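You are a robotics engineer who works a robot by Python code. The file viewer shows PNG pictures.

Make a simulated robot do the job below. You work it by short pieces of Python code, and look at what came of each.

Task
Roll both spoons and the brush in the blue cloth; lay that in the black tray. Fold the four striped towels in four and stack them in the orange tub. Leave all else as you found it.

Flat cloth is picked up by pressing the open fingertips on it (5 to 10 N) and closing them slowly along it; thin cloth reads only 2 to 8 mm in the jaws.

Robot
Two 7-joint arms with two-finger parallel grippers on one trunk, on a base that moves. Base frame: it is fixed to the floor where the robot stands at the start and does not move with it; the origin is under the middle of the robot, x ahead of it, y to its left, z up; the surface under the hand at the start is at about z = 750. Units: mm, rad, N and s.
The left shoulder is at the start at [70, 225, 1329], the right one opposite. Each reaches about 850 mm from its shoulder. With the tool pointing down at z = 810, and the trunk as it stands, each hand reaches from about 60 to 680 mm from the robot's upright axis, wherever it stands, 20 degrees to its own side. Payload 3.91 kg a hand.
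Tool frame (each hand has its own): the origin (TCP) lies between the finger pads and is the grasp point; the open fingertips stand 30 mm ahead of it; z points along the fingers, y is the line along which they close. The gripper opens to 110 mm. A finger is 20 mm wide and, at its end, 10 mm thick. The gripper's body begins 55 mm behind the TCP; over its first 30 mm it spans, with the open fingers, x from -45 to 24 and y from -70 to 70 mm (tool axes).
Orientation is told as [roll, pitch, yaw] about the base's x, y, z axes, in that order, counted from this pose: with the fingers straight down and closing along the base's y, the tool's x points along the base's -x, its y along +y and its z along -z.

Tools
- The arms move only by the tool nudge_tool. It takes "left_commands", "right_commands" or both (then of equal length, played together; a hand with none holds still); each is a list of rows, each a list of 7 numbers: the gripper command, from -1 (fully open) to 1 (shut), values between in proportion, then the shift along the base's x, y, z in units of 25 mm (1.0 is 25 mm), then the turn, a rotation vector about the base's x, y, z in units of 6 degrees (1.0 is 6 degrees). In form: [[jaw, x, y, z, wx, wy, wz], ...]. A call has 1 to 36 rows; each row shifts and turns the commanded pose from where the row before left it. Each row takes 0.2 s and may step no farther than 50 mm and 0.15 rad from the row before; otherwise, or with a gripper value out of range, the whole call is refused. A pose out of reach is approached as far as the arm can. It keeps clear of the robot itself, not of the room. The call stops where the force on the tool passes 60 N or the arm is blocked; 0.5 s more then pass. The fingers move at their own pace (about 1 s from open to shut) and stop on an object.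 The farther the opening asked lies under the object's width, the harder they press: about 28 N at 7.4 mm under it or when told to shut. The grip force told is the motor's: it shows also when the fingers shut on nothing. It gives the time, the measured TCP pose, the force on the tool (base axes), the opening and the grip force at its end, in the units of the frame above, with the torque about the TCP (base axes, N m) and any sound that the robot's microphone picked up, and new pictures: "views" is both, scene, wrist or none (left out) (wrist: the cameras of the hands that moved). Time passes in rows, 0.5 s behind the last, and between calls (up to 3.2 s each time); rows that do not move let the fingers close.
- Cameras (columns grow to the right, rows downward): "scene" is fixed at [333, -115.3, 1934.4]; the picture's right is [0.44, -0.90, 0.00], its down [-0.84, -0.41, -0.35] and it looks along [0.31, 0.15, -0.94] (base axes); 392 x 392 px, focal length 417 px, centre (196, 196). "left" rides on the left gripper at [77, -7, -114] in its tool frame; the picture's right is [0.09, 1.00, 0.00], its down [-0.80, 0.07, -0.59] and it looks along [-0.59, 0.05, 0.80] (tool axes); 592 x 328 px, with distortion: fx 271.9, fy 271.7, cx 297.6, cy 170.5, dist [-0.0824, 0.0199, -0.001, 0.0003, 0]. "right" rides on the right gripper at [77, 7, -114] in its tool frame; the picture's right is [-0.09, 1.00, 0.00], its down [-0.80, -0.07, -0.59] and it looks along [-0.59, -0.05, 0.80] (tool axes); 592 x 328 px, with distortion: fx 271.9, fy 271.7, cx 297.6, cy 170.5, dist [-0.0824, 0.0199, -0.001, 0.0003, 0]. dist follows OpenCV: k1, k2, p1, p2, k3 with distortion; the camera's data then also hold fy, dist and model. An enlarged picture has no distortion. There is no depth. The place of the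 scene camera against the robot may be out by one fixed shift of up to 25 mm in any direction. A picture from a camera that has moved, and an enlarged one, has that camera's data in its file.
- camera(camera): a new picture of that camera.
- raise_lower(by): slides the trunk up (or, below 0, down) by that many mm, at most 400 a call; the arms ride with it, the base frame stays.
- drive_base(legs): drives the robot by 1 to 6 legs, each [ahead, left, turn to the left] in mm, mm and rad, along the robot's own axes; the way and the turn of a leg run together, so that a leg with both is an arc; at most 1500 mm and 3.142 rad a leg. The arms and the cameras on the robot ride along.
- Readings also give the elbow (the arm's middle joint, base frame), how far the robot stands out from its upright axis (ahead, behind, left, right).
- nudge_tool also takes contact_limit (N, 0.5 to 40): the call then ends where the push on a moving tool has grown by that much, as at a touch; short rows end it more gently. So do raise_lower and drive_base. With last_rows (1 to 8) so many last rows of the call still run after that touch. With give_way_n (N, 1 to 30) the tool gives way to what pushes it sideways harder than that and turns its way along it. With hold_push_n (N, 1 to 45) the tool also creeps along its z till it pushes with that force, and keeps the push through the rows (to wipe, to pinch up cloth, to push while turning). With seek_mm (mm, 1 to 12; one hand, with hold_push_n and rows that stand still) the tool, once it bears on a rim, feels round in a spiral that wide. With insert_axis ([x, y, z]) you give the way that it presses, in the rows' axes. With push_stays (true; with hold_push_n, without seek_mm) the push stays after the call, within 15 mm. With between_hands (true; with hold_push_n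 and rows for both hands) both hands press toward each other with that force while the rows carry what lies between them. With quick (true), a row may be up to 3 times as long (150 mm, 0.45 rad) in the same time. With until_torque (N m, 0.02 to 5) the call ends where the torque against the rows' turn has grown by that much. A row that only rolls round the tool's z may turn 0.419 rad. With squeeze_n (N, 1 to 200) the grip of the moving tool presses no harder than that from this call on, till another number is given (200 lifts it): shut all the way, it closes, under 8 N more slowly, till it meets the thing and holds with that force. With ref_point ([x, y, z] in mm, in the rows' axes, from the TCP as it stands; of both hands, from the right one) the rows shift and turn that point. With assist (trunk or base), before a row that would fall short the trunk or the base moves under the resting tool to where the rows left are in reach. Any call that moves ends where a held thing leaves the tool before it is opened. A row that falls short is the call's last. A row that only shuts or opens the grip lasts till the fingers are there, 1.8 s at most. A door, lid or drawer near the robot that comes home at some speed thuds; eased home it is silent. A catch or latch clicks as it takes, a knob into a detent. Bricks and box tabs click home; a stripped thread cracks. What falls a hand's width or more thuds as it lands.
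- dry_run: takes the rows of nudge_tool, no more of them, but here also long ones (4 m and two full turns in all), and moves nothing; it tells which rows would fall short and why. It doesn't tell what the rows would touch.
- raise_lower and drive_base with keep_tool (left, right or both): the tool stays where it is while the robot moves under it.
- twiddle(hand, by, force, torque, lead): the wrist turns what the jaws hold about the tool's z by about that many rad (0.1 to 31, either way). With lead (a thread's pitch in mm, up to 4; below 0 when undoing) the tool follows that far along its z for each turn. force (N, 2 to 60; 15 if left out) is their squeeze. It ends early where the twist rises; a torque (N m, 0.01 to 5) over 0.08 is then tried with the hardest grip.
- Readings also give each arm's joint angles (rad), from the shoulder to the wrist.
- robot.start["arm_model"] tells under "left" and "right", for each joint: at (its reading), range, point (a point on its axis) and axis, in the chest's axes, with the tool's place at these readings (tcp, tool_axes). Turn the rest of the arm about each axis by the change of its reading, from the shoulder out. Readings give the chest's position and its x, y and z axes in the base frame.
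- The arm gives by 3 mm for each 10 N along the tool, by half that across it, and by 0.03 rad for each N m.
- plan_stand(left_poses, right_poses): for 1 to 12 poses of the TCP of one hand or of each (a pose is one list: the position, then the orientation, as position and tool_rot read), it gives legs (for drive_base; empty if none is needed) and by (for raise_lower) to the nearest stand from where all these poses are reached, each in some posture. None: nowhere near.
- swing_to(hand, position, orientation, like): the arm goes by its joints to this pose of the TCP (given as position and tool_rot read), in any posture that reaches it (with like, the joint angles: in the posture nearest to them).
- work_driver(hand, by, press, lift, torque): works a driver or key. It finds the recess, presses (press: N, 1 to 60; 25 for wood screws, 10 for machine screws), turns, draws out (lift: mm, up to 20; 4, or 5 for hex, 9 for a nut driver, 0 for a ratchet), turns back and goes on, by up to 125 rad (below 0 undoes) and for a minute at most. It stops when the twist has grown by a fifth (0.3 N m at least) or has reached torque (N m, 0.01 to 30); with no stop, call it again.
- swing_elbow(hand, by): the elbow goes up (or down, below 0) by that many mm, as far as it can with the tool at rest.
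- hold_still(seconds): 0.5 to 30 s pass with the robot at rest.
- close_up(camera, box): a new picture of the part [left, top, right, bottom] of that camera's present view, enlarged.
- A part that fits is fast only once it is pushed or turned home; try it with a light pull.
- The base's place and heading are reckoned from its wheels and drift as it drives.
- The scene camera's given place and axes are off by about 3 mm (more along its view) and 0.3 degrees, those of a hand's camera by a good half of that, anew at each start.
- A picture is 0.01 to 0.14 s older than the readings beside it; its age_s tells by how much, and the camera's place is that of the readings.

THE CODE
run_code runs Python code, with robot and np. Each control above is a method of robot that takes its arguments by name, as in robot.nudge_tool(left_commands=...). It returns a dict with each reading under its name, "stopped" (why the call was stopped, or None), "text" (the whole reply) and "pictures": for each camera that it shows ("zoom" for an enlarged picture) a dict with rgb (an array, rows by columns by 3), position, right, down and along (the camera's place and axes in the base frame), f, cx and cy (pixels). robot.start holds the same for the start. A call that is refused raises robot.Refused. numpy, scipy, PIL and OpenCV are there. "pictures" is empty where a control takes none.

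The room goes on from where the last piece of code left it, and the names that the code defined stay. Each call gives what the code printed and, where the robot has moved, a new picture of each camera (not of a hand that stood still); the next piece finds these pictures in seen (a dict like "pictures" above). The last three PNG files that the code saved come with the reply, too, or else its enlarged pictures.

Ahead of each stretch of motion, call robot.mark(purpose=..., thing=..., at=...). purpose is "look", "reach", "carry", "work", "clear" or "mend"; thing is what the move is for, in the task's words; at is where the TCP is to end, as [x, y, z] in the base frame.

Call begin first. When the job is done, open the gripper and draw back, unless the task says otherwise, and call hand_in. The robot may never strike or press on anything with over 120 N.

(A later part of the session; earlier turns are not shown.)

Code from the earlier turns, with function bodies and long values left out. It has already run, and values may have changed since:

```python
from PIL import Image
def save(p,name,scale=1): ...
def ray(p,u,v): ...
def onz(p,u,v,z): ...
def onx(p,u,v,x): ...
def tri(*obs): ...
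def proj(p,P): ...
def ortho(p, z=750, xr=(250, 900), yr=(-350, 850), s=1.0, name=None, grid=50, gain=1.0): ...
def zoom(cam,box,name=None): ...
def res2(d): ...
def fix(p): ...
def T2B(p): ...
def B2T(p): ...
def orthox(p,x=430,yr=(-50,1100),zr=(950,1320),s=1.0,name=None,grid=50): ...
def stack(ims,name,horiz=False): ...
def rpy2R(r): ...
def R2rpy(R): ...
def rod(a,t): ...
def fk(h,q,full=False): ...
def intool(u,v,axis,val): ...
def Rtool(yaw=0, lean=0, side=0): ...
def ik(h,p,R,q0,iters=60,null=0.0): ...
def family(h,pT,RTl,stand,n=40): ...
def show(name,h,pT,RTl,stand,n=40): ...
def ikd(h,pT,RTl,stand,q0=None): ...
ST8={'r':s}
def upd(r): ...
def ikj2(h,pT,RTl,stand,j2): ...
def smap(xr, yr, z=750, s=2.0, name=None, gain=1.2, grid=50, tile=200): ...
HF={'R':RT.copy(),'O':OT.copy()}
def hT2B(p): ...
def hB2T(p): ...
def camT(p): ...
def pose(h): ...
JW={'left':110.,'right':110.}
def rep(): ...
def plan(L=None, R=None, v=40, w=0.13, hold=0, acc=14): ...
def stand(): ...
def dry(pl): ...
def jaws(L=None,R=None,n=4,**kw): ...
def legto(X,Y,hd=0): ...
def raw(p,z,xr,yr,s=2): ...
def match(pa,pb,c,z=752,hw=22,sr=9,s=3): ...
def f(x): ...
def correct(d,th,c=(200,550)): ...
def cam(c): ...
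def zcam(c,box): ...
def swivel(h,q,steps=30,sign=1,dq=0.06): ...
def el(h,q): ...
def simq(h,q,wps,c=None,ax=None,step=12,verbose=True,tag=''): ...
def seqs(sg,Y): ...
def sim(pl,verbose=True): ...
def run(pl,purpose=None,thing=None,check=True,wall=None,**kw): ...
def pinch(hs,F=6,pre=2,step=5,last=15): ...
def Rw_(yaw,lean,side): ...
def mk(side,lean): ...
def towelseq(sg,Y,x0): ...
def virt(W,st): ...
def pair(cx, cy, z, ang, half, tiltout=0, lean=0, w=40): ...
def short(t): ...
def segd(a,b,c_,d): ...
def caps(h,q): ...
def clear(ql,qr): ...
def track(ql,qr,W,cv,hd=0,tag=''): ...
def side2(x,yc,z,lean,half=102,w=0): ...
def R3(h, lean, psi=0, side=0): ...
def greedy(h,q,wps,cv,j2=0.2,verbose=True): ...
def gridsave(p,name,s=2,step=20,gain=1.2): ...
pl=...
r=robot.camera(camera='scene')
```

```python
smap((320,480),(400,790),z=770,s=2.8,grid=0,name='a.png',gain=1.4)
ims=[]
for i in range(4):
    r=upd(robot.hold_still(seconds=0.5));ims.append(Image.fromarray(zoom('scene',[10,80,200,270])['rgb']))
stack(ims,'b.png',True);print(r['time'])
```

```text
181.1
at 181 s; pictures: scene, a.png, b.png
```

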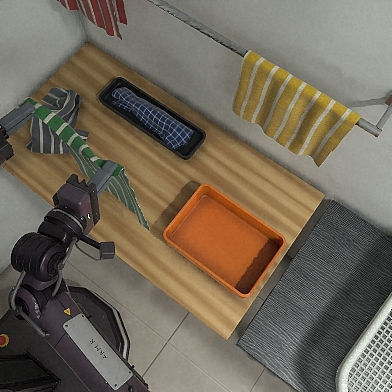

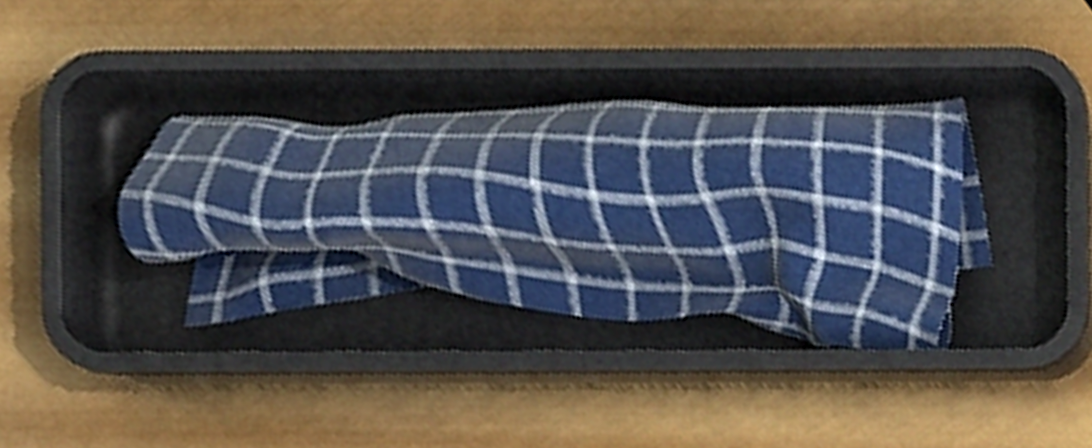

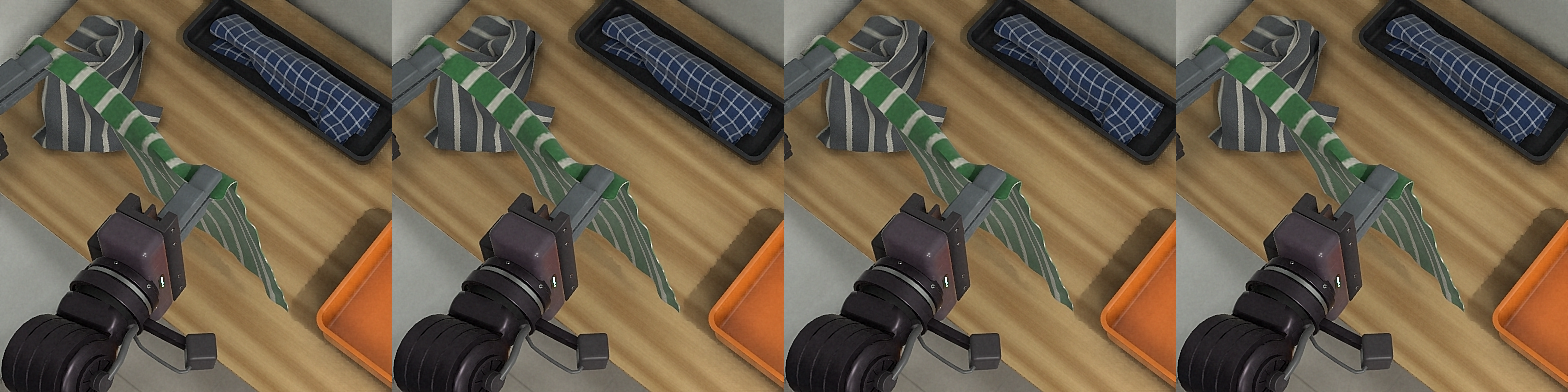

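```python
def both(x,z,lean,v,yc,half,psiL=5,psiR=8,w=0,dlean=0):
    return ((x,yc+half,z),R3('left',lean,psiL),w,v),((x,yc-half,z),R3('right',lean+dlean,psiR),w,v)
def plan2(W,**k): return plan(L=[a for a,b in W],R=[b for a,b in W],**k)
yc,half=482,107
W=[both(66,1150,75,22,yc,half,3,10,dlean=-4),both(78,1122,73,12,yc,half,3,10,dlean=-3),both(130,1072,68,20,yc,half),both(272,932,55,20,yc,half)]
pl=plan2(W,v=22);sim(pl);print(dry(pl))
run(pl,'work','green towel');rep()
smap((0,350),(320,660),z=752,s=2.4,grid=20,name='a.png')
a=ortho(cam('right'),z=752,xr=(0,350),yr=(320,660),s=1.7,grid=20);b=ortho(cam('left'),z=752,xr=(0,350),yr=(320,660),s=1.7,grid=20,gain=1.5);stack([b,a],'c.png',True)
```

```text
left rows 21 maxerr 0.4 margin 0.11 elbowY 738.0 808.0 elbowZmin 1101.0 qend [ 0.3   0.17 -0.53  1.29  0.14 -0.59 -1.19]
right rows 21 maxerr 0.0 margin 0.09 elbowY 26.0 122.0 elbowZmin 1175.0 qend [ 0.65  0.49 -1.19  1.3   0.1  -0.65 -0.47]
every row is in reach
t 187.3 stopped None chestT [-400.  468. 1388.]
left tip [271.6 589.3 931.7] z [ 0.82 -0.07 -0.57] F [0.2, 1.1, 0.1] w 2.0 g 27.8 el [-199.  805. 1147.] q [ 0.5   0.42 -0.96  1.32  0.14 -0.65 -0.72]
right tip [271.7 375.3 931.4] z [ 0.81  0.12 -0.58] F [-3.3, -0.1, 0.8] w 2.4 g 27.7 el [-163.  118. 1173.] q [ 0.63  0.5  -1.17  1.34  0.11 -0.66 -0.5 ]
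at 187 s; pictures: scene, right, left, a.png, c.png
```

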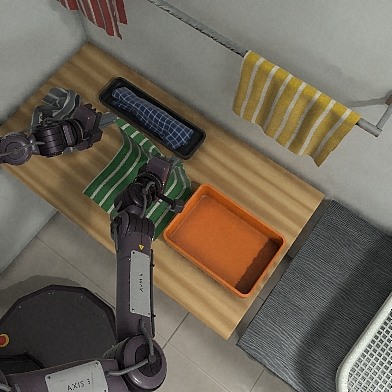

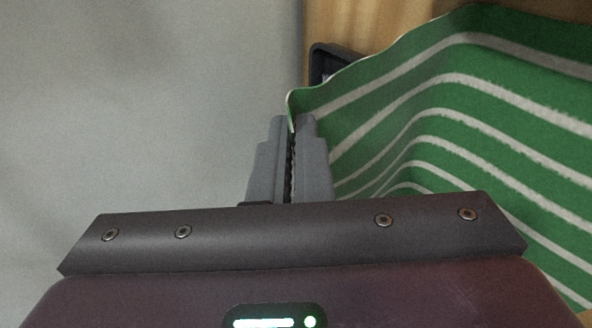

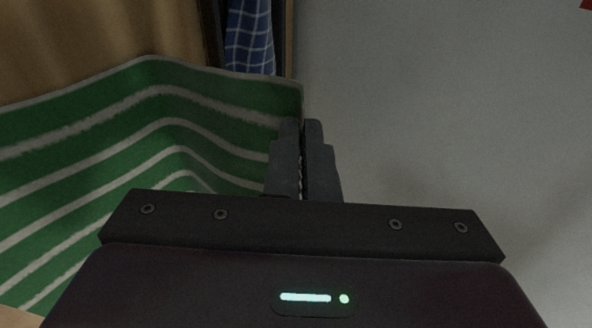

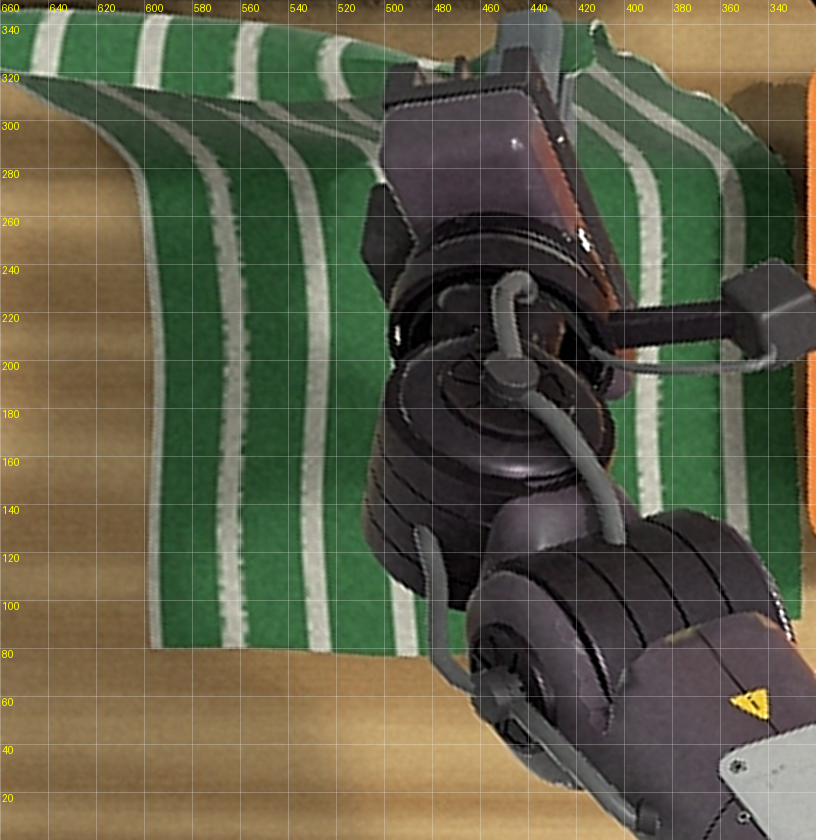

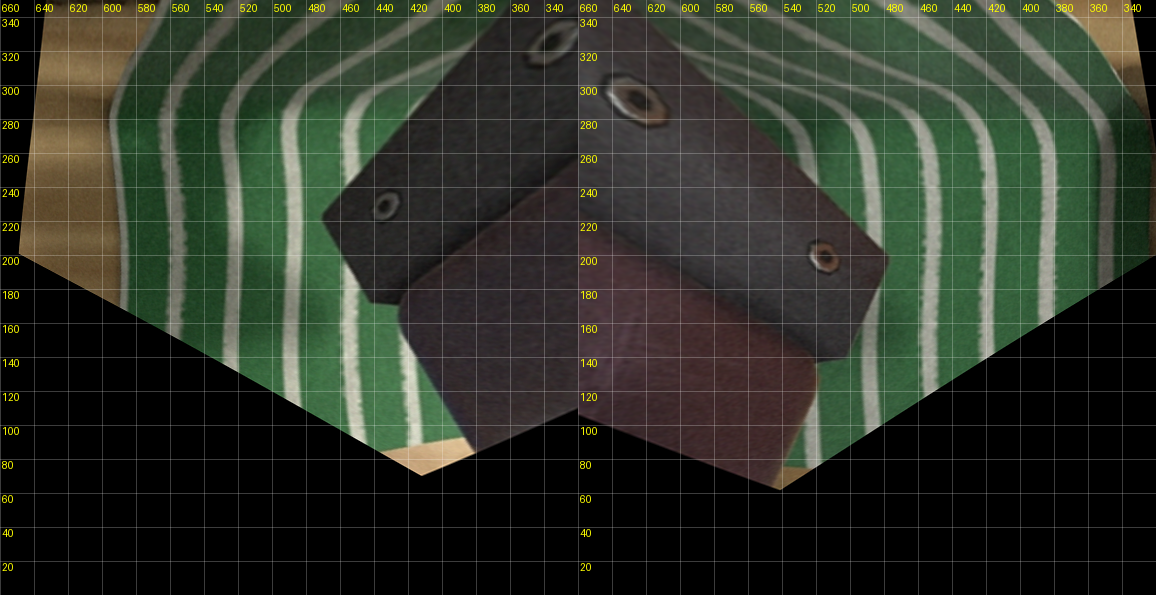

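```python
pl=plan(L=[((250,584,918),R3('left',53,4),0),((175,574,850),R3('left',50,3),0),((115,570,785),R3('left',48,2),0,14)],
        R=[((255,369,918),R3('right',53,6),0),((185,356,850),R3('right',50,4),0),((127,350,785),R3('right',48,2),0,14)],v=20)
sim(pl);run(pl,'work','green towel');rep()
smap((0,350),(300,640),z=754,s=2.4,grid=20,name='a.png')
a=ortho(cam('right'),z=752,xr=(40,300),yr=(290,470),s=3,grid=20);b=ortho(cam('left'),z=752,xr=(40,300),yr=(450,630),s=3,grid=20,gain=1.5);stack([b,a],'c.png',True)
```

```text
left rows 14 maxerr 0.3 margin 0.79 elbowY 792.0 806.0 elbowZmin 1114.0 qend [ 0.25  0.38 -1.17  1.25  0.47 -0.58 -0.72]
right rows 14 maxerr 0.3 margin 0.89 elbowY 110.0 122.0 elbowZmin 1136.0 qend [ 0.38  0.5  -1.36  1.27  0.43 -0.64 -0.48]
t 190.5 stopped None chestT [-402.  468. 1387.]
left tip [114.5 569.6 785.7] z [ 0.74 -0.03 -0.67] F [0.8, 1.6, -0.1] w 2.0 g 28.4 el [-267.  793. 1113.] q [ 0.24  0.39 -1.16  1.27  0.47 -0.58 -0.73]
right tip [126.3 349.7 786. ] z [ 0.75  0.02 -0.66] F [-0.8, -0.2, 2.0] w 2.4 g 28.3 el [-224.  119. 1137.] q [ 0.39  0.5  -1.38  1.28  0.46 -0.64 -0.48]
at 191 s; pictures: scene, right, left, a.png, c.png
```

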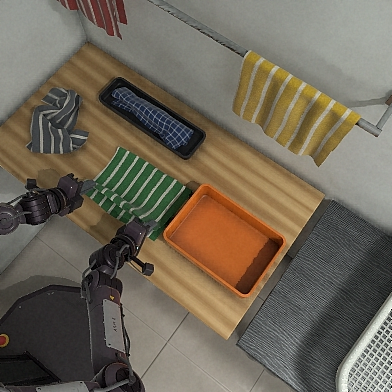

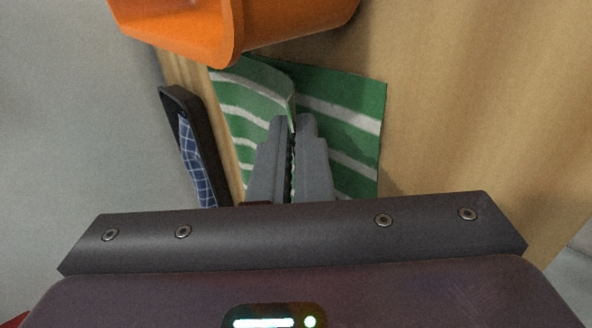

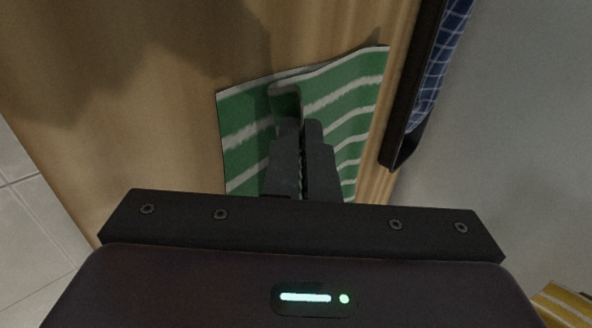

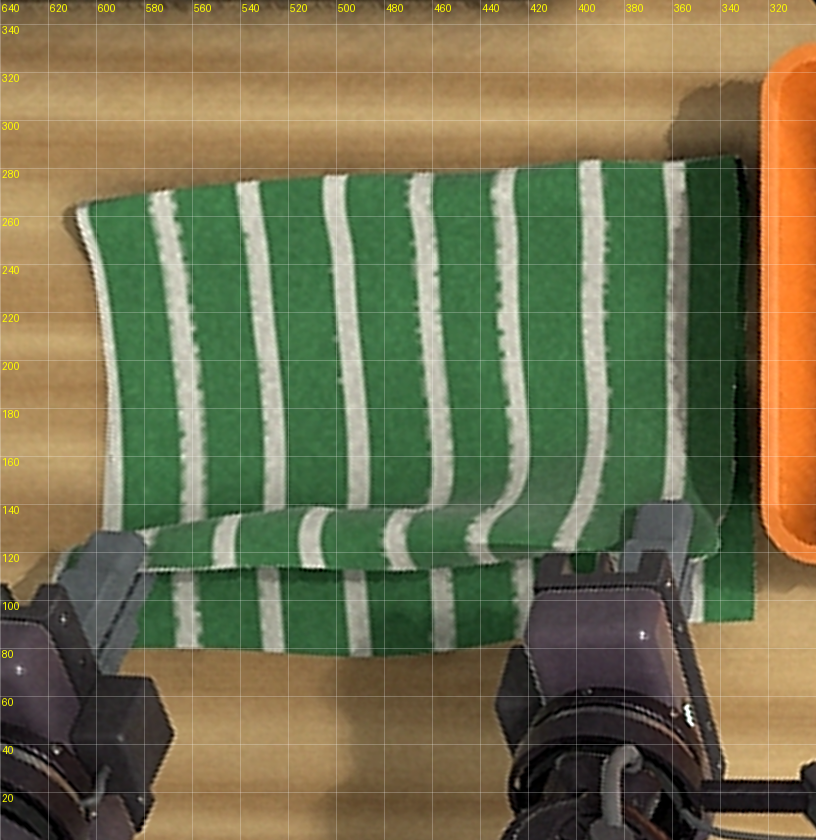

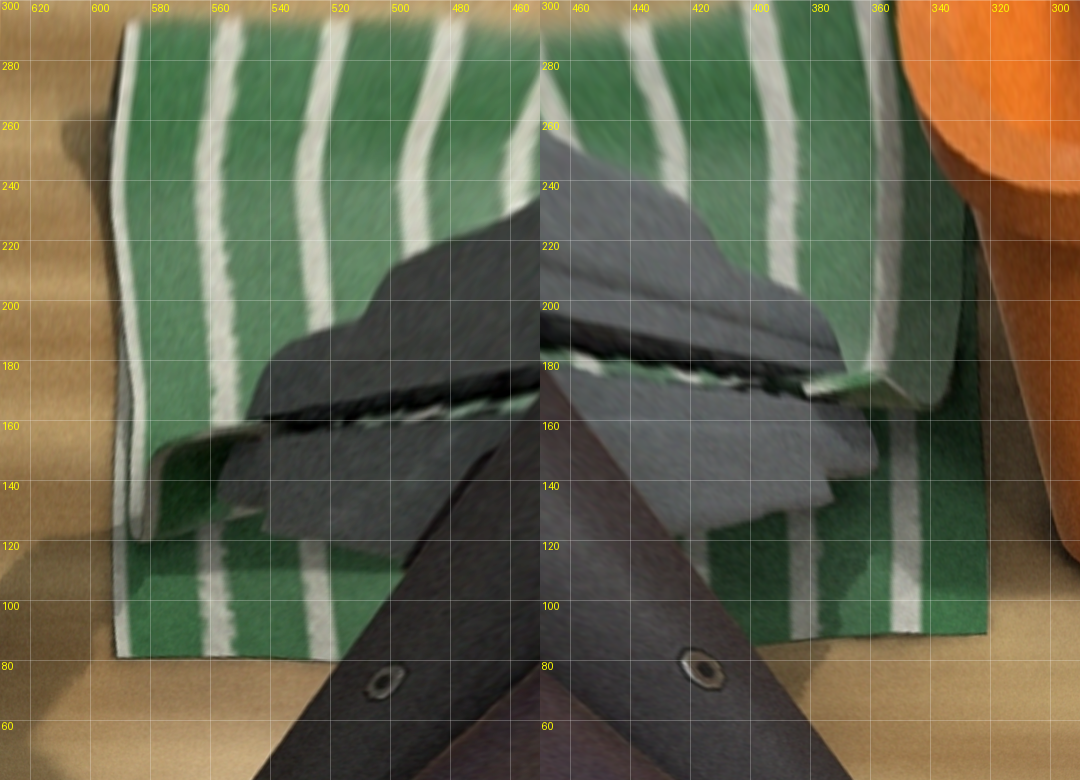

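```python
pl=plan(L=[((95,570,772),None,0),((82,570,764),None,0)],R=[((111,348,772),None,0),((99,347,764),None,0)],v=9)
run(pl,'work','green towel');rep()
smap((0,350),(300,640),z=754,s=2.4,grid=20,name='a.png')
save(zoom('left',[170,20,430,170]),'b.png',1.4);save(zoom('right',[170,20,430,170]),'c.png',1.4)
```

```text
t 192.0 stopped None chestT [-402.  468. 1387.]
left tip [ 81.4 569.5 763.8] z [ 0.74 -0.03 -0.67] F [1.1, -1.0, -0.6] w 2.0 g 27.7 el [-282.  791. 1109.] q [ 0.19  0.39 -1.2   1.25  0.54 -0.53 -0.74]
right tip [ 99.2 347.6 763.2] z [ 0.75  0.02 -0.66] F [-0.4, 2.0, 1.9] w 2.4 g 27.7 el [-235.  123. 1130.] q [ 0.34  0.49 -1.41  1.24  0.53 -0.6  -0.49]
at 192 s; pictures: scene, right, left, a.png, b.png, c.png
```

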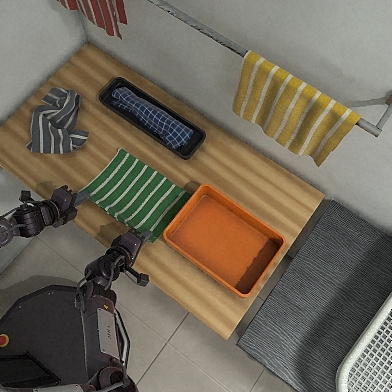

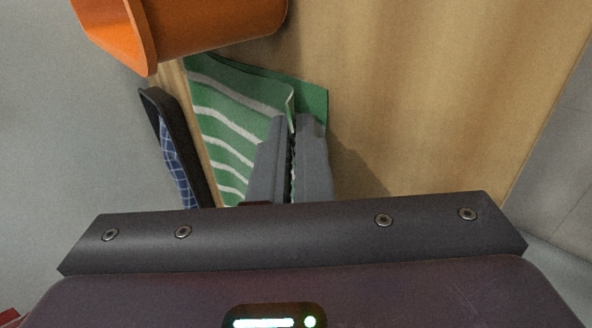

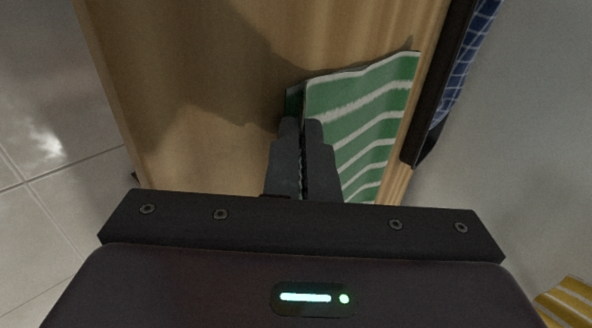

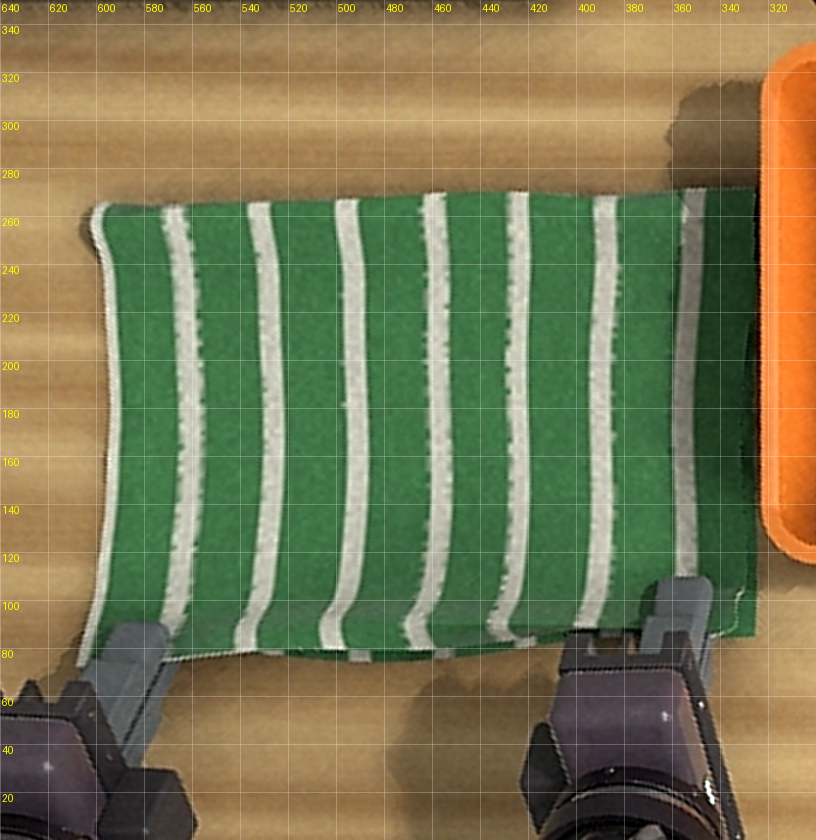

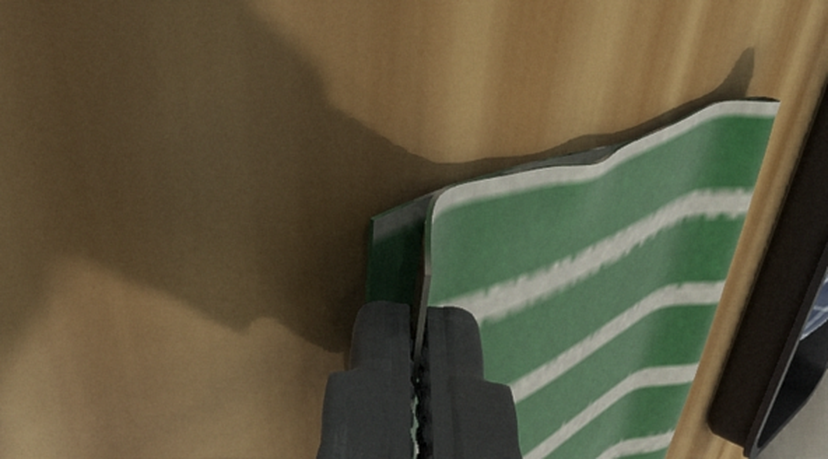

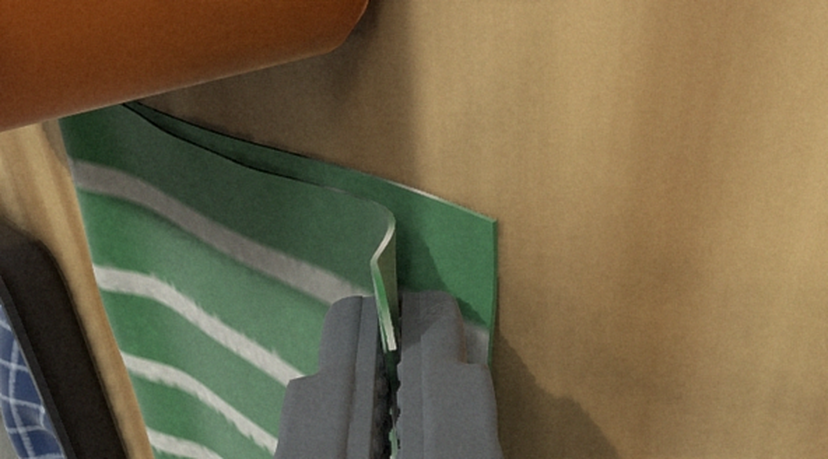

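```python
robot.mark(purpose='clear',thing='green towel',at=hT2B([20,460,820]).round().tolist())
jaws(L=12,R=12,n=2)
pl=plan(L=[((56,570,772),None,12,8),((25,572,835),R3('left',30,2),44,25)],R=[((74,347,772),None,12,8),((45,352,845),R3('right',28,2),44,25)])
sim(pl);run(pl);rep()
smap((0,350),(300,640),z=754,s=2.4,grid=20,name='a.png')
ql0=np.array(ST8['r']['left_joint angles']);qr0=np.array(ST8['r']['right_joint angles'])
for cv in[(-165,450,1388),(-195,450,1388),(-195,450,1330)]:
    print(cv);cv=np.array(cv,float)
    ql,qr=track(ql0,qr0,[pair(200,460,830,40,105,0,10),pair(173,460,790,90,83),pair(173,460,752,90,83),pair(173,460,900,90,83),pair(200,460,940,45,83),pair(270,450,950,0,83,0,10),pair(165,450,770,0,83,0,15)],cv)
```

```text
left rows 9 maxerr 0.2 margin 0.78 elbowY 791.0 837.0 elbowZmin 1109.0 qend [ 0.07  0.54 -0.95  1.73  0.14 -1.02 -0.69]
right rows 9 maxerr 0.3 margin 0.77 elbowY 73.0 124.0 elbowZmin 1130.0 qend [ 0.22  0.66 -0.99  1.75 -0.21 -1.03 -0.29]
t 195.3 stopped None chestT [-402.  468. 1387.]
left tip [ 25.4 571.8 835.5] z [ 0.5  -0.01 -0.86] F [0.6, 0.4, -1.0] w 43.6 g 0.0 el [-313.  838. 1125.] q [ 0.07  0.55 -0.97  1.75  0.18 -1.02 -0.7 ]
right tip [ 44.9 351.7 844.9] z [ 0.46  0.02 -0.89] F [0.3, -1.3, 0.8] w 44.4 g 0.0 el [-268.   76. 1147.] q [ 0.2   0.66 -0.97  1.76 -0.2  -1.04 -0.3 ]
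(-165, 450, 1388)
 err 0 0 mg 0.56 0.4 clr 93 Lel 816 [-0.15  0.39 -0.91  1.85  0.48 -1.45 -0.39] [ 0.37  0.38 -0.78  1.44 -1.07 -0.98 -0.48]
 err 0 0 mg 0.44 0.35 clr 48 Lel 770 [-0.27  0.04 -0.82  1.61  0.78 -1.33  0.04] [ 0.65  0.08 -1.13  0.97 -1.11 -0.88 -1.12]
 err 0 0 mg 0.36 0.4 clr 46 Lel 666 [-0.3  -0.04 -0.71  1.48  0.67 -1.2   0.05] [ 0.64  0.03 -1.19  0.81 -0.96 -0.8  -1.24]
 err 0 0 mg 0.25 0.0 clr 58 Lel 746 [ 0.05  0.3  -1.21  1.94  0.99 -1.76  0.24] [ 0.95  0.17 -1.36  1.29 -1.46 -0.61 -0.55]
 err 0 0 mg 0.16 0.0 clr 54 Lel 761 [-0.04  0.34 -0.87  2.07  0.73 -1.85 -0.59] [ 1.11  0.37 -1.48  1.54 -1.47 -0.42  0.34]
 err 0 0 mg 0.16 0.0 clr 24 Lel 758 [ 0.04  0.14 -0.58  1.87  0.4  -1.7  -1.38] [ 1.03  0.53 -1.41  1.73 -1.44 -0.63  1.11]
 err 0 0 mg 0.34 0.06 clr 32 Lel 719 [-0.31  0.17 -0.63  1.64  0.41 -1.05 -1.3 ] [ 0.76  0.54 -1.81  1.62 -0.61 -0.89  0.72]
(-195, 450, 1388)
 err 0 0 mg 0.55 0.41 clr 91 Lel 815 [-0.13  0.33 -0.82  1.79  0.41 -1.45 -0.41] [ 0.44  0.34 -0.78  1.33 -1.06 -0.95 -0.53]
 err 0 0 mg 0.4 0.37 clr 47 Lel 754 [-0.21 -0.   -0.77  1.56  0.73 -1.35  0.04] [ 0.71  0.02 -1.13  0.82 -1.08 -0.82 -1.2 ]
 err 0 0 mg 0.32 0.35 clr 46 Lel 655 [-0.23 -0.08 -0.67  1.42  0.63 -1.22  0.04] [ 0.71 -0.05 -1.18  0.63 -0.93 -0.74 -1.33]
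 err 0 0 mg 0.25 0.0 clr 55 Lel 730 [ 0.04  0.24 -1.09  1.88  0.91 -1.76  0.2 ] [ 0.93  0.12 -1.27  1.14 -1.47 -0.65 -0.68]
 err 0 0 mg 0.16 0.0 clr 56 Lel 739 [-0.03  0.25 -0.77  2.    0.62 -1.85 -0.6 ] [ 1.11  0.33 -1.44  1.41 -1.47 -0.41  0.24]
 err 0 0 mg 0.16 0.0 clr 26 Lel 734 [ 0.1   0.07 -0.5   1.78  0.27 -1.68 -1.33] [ 1.03  0.49 -1.35  1.61 -1.43 -0.62  1.01]
 err 0 0 mg 0.35 0.06 clr 34 Lel 713 [-0.23  0.16 -0.61  1.58  0.32 -1.07 -1.24] [ 0.74  0.53 -1.73  1.55 -0.64 -0.86  0.66]
(-195, 450, 1330)
 err 0 0 mg 0.39 0.08 clr 96 Lel 816 [-0.07  0.4  -0.87  1.96  0.44 -1.62 -0.4 ] [ 0.42  0.27 -0.59  1.44 -1.38 -1.08 -0.34]
 err 0 0 mg 0.38 0.08 clr 48 Lel 774 [-0.11  0.14 -0.94  1.75  0.8  -1.57  0.15] [ 0.68  0.04 -0.94  0.99 -1.33 -0.99 -1.06]
 err 0 0 mg 0.46 0.19 clr 47 Lel 696 [-0.18  0.06 -0.83  1.63  0.74 -1.43  0.1 ] [ 0.67  0.03 -1.01  0.89 -1.15 -0.93 -1.2 ]
 err 0 0 mg 0.08 0.0 clr 57 Lel 747 [ 0.14  0.3  -1.14  2.04  0.81 -1.93  0.37] [ 1.21  0.16 -1.52  1.32 -1.47 -0.34 -0.44]
 err 0 0 mg 0.0 0.0 clr 57 Lel 752 [-0.02  0.21 -0.69  2.13  0.37 -2.01 -0.43] [ 1.34  0.36 -1.59  1.54 -1.47 -0.2   0.39]
 err 0 0 mg 0.0 0.0 clr 25 Lel 724 [ 0.14  0.04 -0.44  1.89  0.09 -1.84 -1.21] [ 1.29  0.51 -1.52  1.73 -1.45 -0.41  1.18]
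 err 0 0 mg 0.2 0.03 clr 31 Lel 755 [-0.19  0.31 -0.69  1.79  0.2  -1.25 -1.02] [ 0.96  0.54 -1.84  1.73 -0.87 -0.83  0.99]
at 195 s; pictures: scene, right, left, a.png
```

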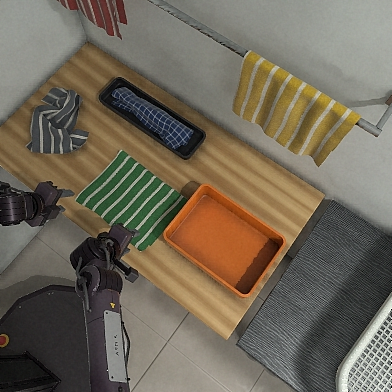

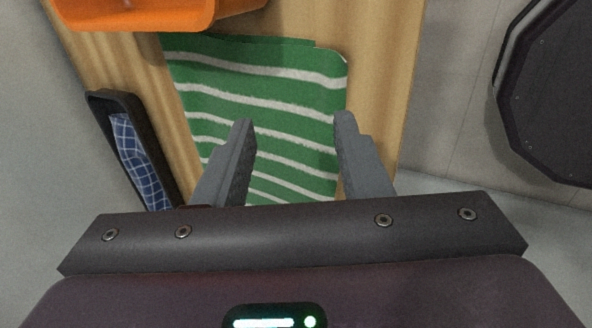

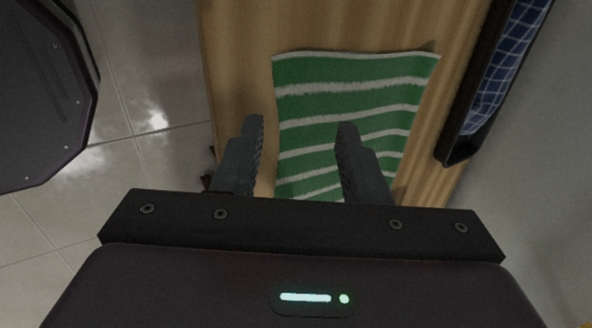

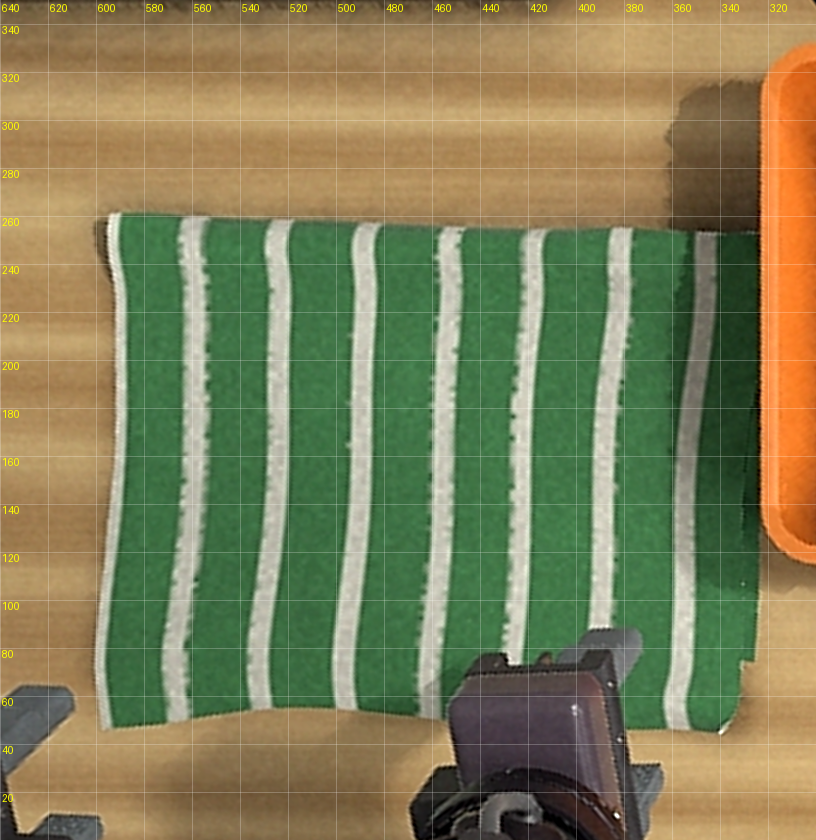

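```python
def R0y(h,lean=0,yaw=0): return Rtool(yaw,lean)
pl=plan(L=[((48,562,805),Rtool(-30,10),36),((61,558,775),Rtool(0,0),36,14)],R=[((52,365,808),Rtool(30,10),36),((57,370,775),Rtool(0,0),36,14)],w=0.14)
sim(pl);print(dry(pl))
c,_=stand()
for h,Y in(('left',558),('right',370)):
    q=np.array(ST8['r'][h+'_joint angles'])
    simq(h,q,[((60,Y,752),Rtool(0,0)),((110,Y,830),Rtool(0,8)),((280,Y,930),Rtool(0,25)),((88,Y,755),Rtool(0,0))],c,None)
```

```text
left rows 22 maxerr 0.4 margin 0.24 elbowY 643.0 835.0 elbowZmin 1088.0 qend [ 0.18 -0.16 -0.3   1.11  0.38 -1.31 -0.06]
right rows 22 maxerr 0.3 margin 0.37 elbowY 78.0 261.0 elbowZmin 1090.0 qend [ 0.14 -0.03 -0.29  1.2  -0.04 -1.35  0.35]
every row is in reach
 left [ 60 558 752] err 0 mg 0.22 elY 636 830 el [-262.  636. 1102.] [ 0.19 -0.18 -0.24  1.03  0.38 -1.24 -0.09]
 left [110 558 830] err 0 mg 0.23 elY 637 648 el [-260.  648. 1101.] [ 0.2  -0.13 -0.32  1.25  0.45 -1.33 -0.1 ]
 left [280 558 930] err 0 mg 0.22 elY 634 647 el [-161.  634. 1152.] [ 0.57 -0.18 -0.22  0.97  0.35 -1.12 -0.07]
 left [ 88 558 755] err 0 mg 0.21 elY 632 635 el [-233.  632. 1113.] [ 0.29 -0.19 -0.21  0.91  0.35 -1.22 -0.08]
 right [ 60 370 752] err 0 mg 0.34 elY 78 269 el [-262.  269. 1098.] [ 0.19 -0.07 -0.3   1.07  0.02 -1.27  0.29]
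 right [110 370 830] err 0 mg 0.34 elY 259 267 el [-260.  259. 1098.] [ 0.19 -0.03 -0.33  1.29  0.04 -1.35  0.3 ]
 right [280 370 930] err 0 mg 0.34 elY 259 268 el [-158.  268. 1148.] [ 0.57 -0.06 -0.32  1.01  0.04 -1.16  0.29]
 right [ 88 370 755] err 0 mg 0.32 elY 268 274 el [-233.  274. 1108.] [ 0.29 -0.09 -0.28  0.95  0.   -1.25  0.29]
at 195 s; pictures: scene
```

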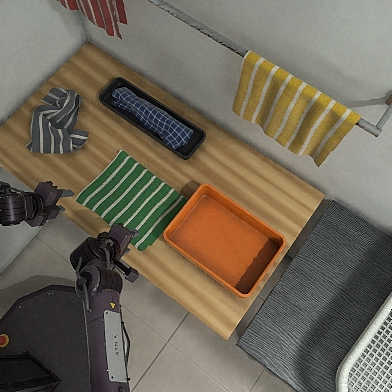

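```python
run(pl,'mend','green towel');rep()
def fixseq(Yl,Yr,side=0):
    P=[(61,57,752,0),(75,70,790,3),(125,120,850,10),(215,210,912,20),(283,277,929,26),(250,245,912,24),(170,165,838,12),(105,100,772,2)]
    return plan(L=[((a,Yl,z),Rtool(0,l,side*min(1,l/10)),0) for a,b,z,l in P],R=[((b,Yr,z),Rtool(0,l,-side*min(1,l/10)),0) for a,b,z,l in P],v=22)
for sd in(0,6):print(sd,dry(fixseq(558,370,sd))[:300])
a=ortho(cam('right'),z=753,xr=(10,200),yr=(290,470),s=3,grid=20);b=ortho(cam('left'),z=753,xr=(10,200),yr=(450,630),s=3,grid=20,gain=1.5);stack([b,a],'c.png',True)
```

```text
t 200.3 stopped None chestT [-401.  468. 1387.]
left tip [ 61.5 557.9 774.5] z [ 0. -0. -1.] F [0.2, 0.5, 1.1] w 37.6 g 0.0 el [-272.  644. 1099.] q [ 0.16 -0.15 -0.3   1.14  0.37 -1.32 -0.05]
right tip [ 56.9 370.9 774.6] z [-0. -0. -1.] F [-0.9, -0.7, 1.9] w 35.2 g 0.0 el [-275.  262. 1093.] q [ 0.13 -0.03 -0.3   1.23 -0.02 -1.35  0.33]
0 every row is in reach
6 every row is in reach
at 200 s; pictures: scene, right, left, c.png
```

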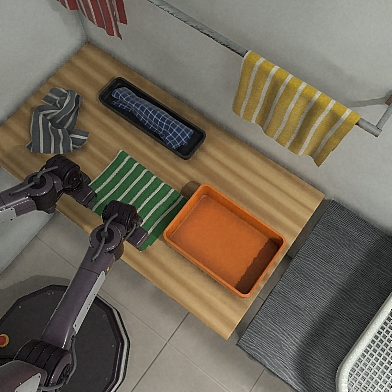

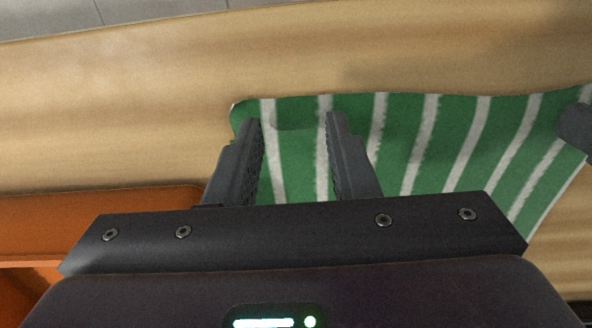

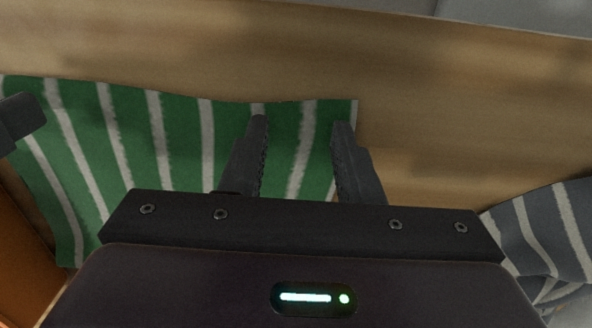

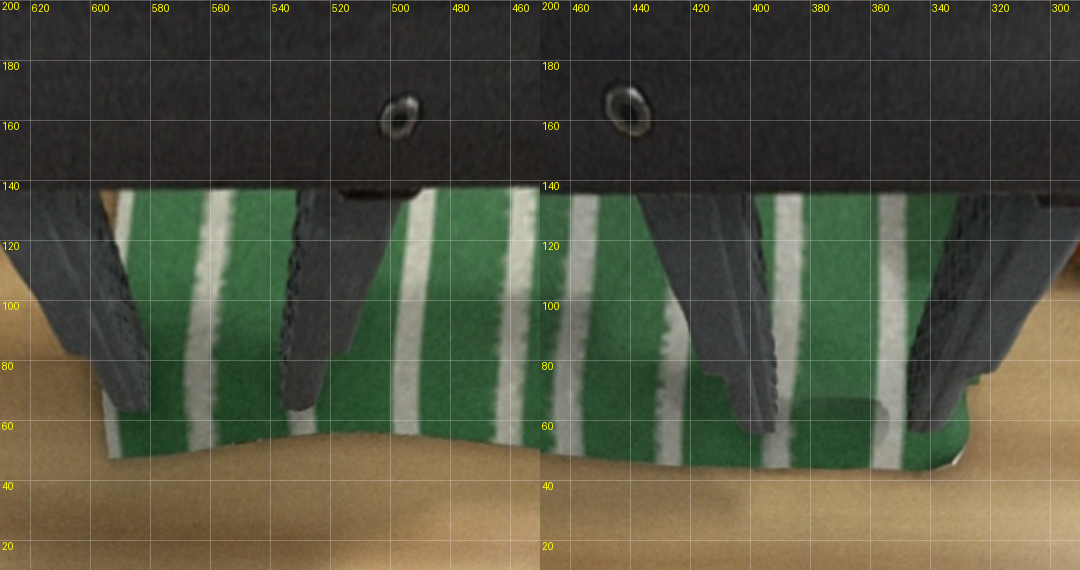

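```python
run(plan(L=[((62,558,753),None,36,10)],R=[((55,371,753),None,36,10)]),'mend','green towel')
r=pinch(['left','right'],F=6);rep()
save(zoom('left',[170,50,430,200]),'b.png',1.4);save(zoom('right',[170,50,430,200]),'c.png',1.4)
smap((0,300),(300,640),z=754,s=2.2,grid=20,name='a.png')
```

```text
t 209.6 stopped None chestT [-403.  468. 1387.]
left tip [ 62.3 551.5 752.5] z [ 0.   -0.02 -1.  ] F [-4.3, -12.3, 5.8] w 2.4 g 26.9 el [-264.  645. 1101.] q [ 0.19 -0.15 -0.28  1.04  0.24 -1.25  0.05]
right tip [ 56.2 377.8 751.9] z [ 0.    0.01 -1.  ] F [3.4, 12.0, 6.0] w 8.0 g 7.1 el [-268.  266. 1095.] q [ 0.15 -0.05 -0.3   1.12 -0.02 -1.27  0.33]
at 210 s; pictures: scene, right, left, b.png, c.png, a.png
```

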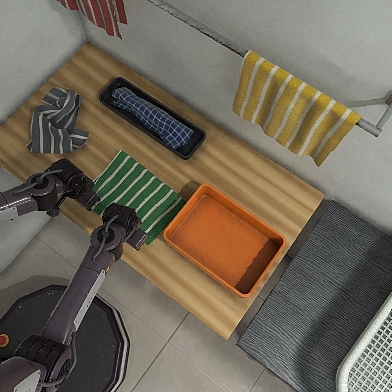

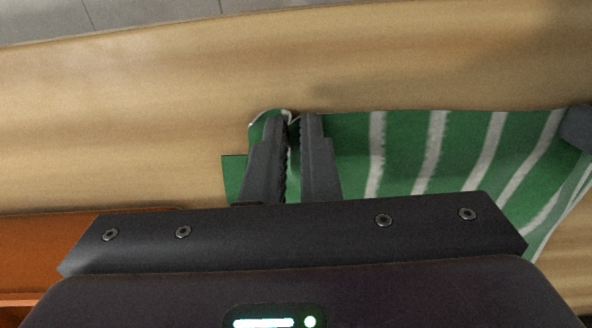

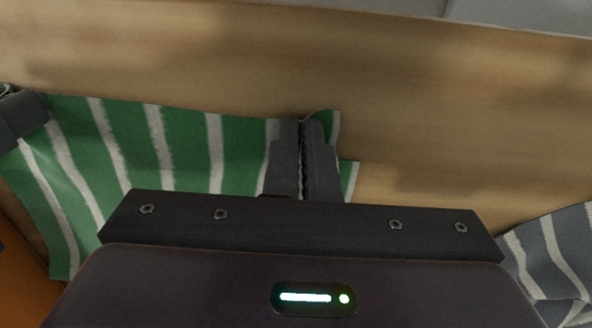

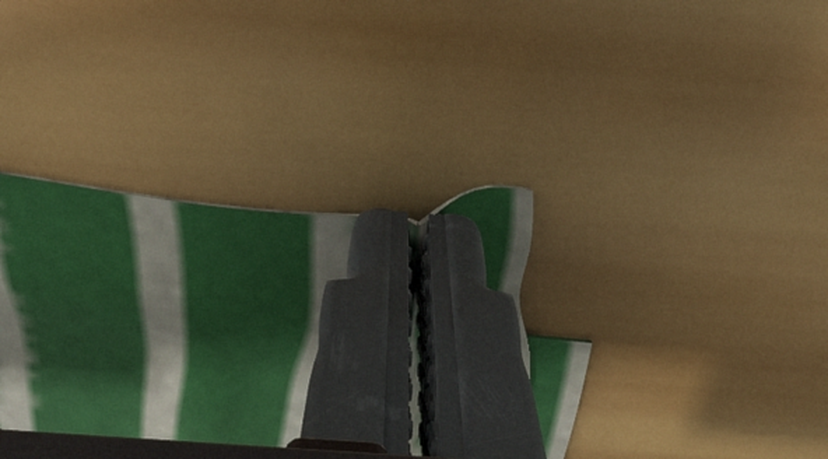

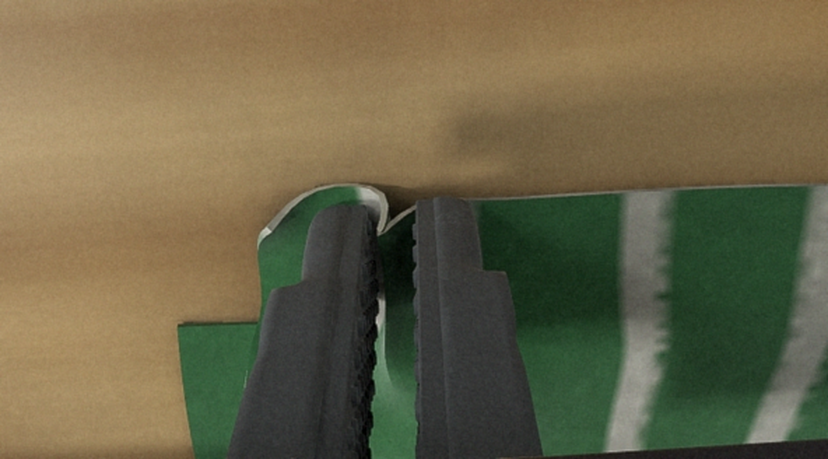

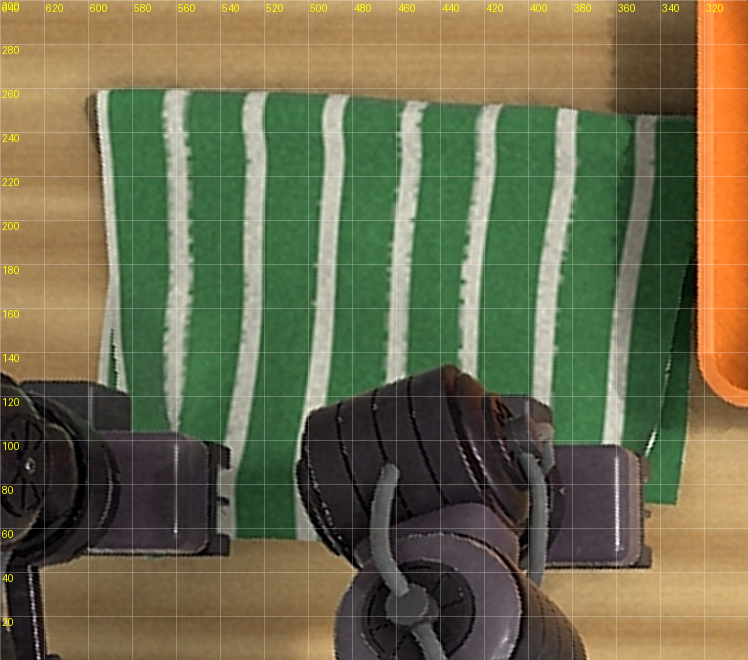

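```python
def step(L=None,R=None,n=3,wl=None,wr=None,**kw):
    a={}
    for h,d,wv in(('left',L,wl),('right',R,wr)):
        if d is not None:
            if wv is not None:JW[h]=wv
            dd=(HF['R']@np.array(d,float)/25/n).tolist();a[h+'_commands']=[[float(1-JW[h]/55),*dd,0,0,0]]*n+[[float(1-JW[h]/55),0,0,0,0,0,0]]
    return upd(robot.nudge_tool(**a,**kw))
r=step(L=(0,-8,0),R=(0,9,0));rep()
save(zoom('right',[170,50,430,200]),'c.png',1.4)
```

```text
t 210.8 stopped None chestT [-403.  468. 1387.]
left tip [ 63.  548.7 752.4] z [ 0.   -0.01 -1.  ] F [-1.9, -1.0, 8.8] w 2.4 g 26.5 el [-262.  648. 1101.] q [ 0.2  -0.14 -0.31  1.03  0.2  -1.25  0.13]
right tip [ 56.1 381.9 751.9] z [-0.  0. -1.] F [1.0, 1.0, 5.8] w 2.4 g 27.9 el [-265.  268. 1095.] q [ 0.16 -0.05 -0.32  1.11 -0.01 -1.28  0.34]
at 211 s; pictures: scene, right, left, c.png
```

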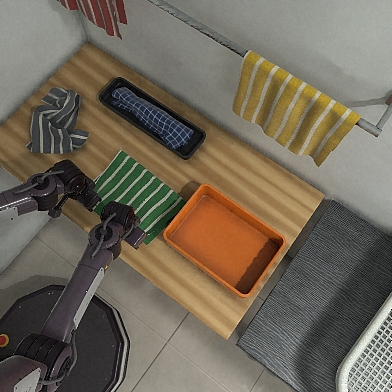

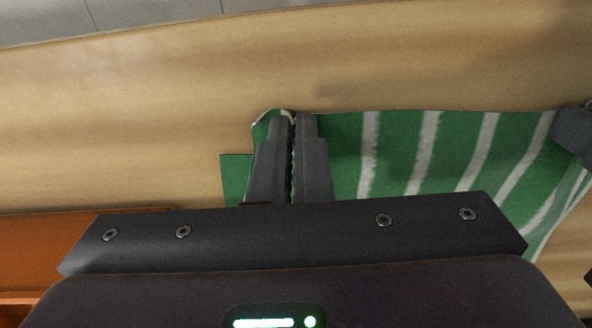

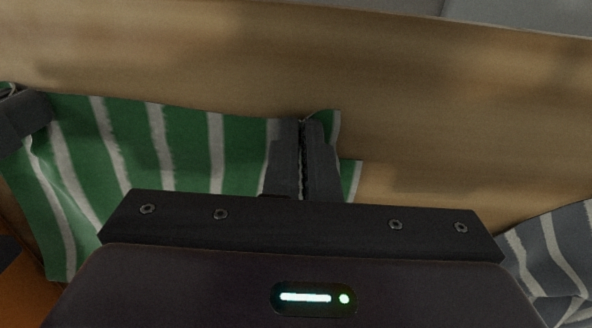

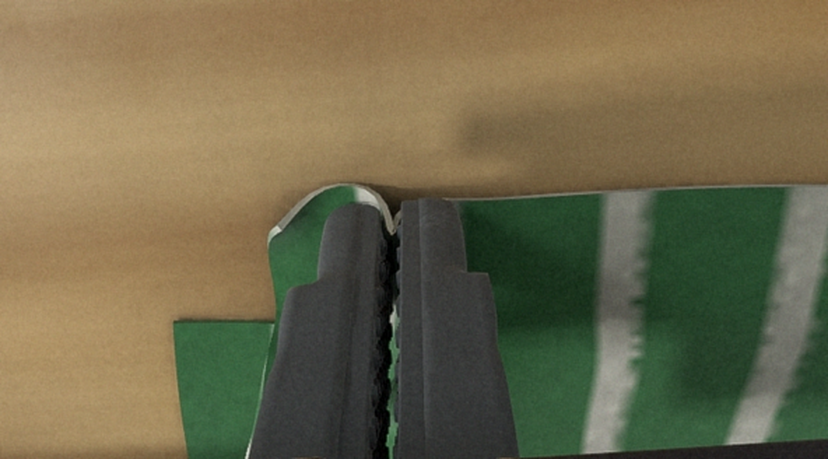

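```python
print(onz(cam('left'),362,160.5,752).round(1),onz(cam('right'),220,154.5,752).round(1))
pl=fixseq(548,382,0);sim(pl);run(pl,'mend','green towel');rep()
smap((0,350),(300,640),z=754,s=2.2,grid=20,name='a.png')
a=ortho(cam('right'),z=753,xr=(10,200),yr=(290,470),s=3,grid=20);b=ortho(cam('left'),z=753,xr=(10,200),yr=(450,630),s=3,grid=20,gain=1.5);stack([b,a],'c.png',True)
```

```text
[ 81.2 590.2 752. ] [ 68.6 333.7 752. ]
left rows 25 maxerr 0.2 margin 0.24 elbowY 644.0 662.0 elbowZmin 1099.0 qend [ 0.33 -0.16 -0.29  0.92  0.19 -1.24  0.13]
right rows 25 maxerr 0.3 margin 0.33 elbowY 256.0 274.0 elbowZmin 1094.0 qend [ 0.28 -0.07 -0.3   1.01 -0.02 -1.27  0.34]
t 216.4 stopped None chestT [-401.  468. 1388.]
left tip [103.7 547.8 769.1] z [ 0.04 -0.   -1.  ] F [-1.7, -2.2, -0.6] w 2.4 g 26.7 el [-233.  651. 1111.] q [ 0.3  -0.13 -0.32  0.96  0.12 -1.25  0.21]
right tip [ 99.2 381.3 768.8] z [ 0.04  0.   -1.  ] F [0.2, 2.0, 1.3] w 2.4 g 28.2 el [-237.  273. 1104.] q [ 0.26 -0.07 -0.3   1.04  0.   -1.27  0.33]
at 216 s; pictures: scene, right, left, a.png, c.png
```

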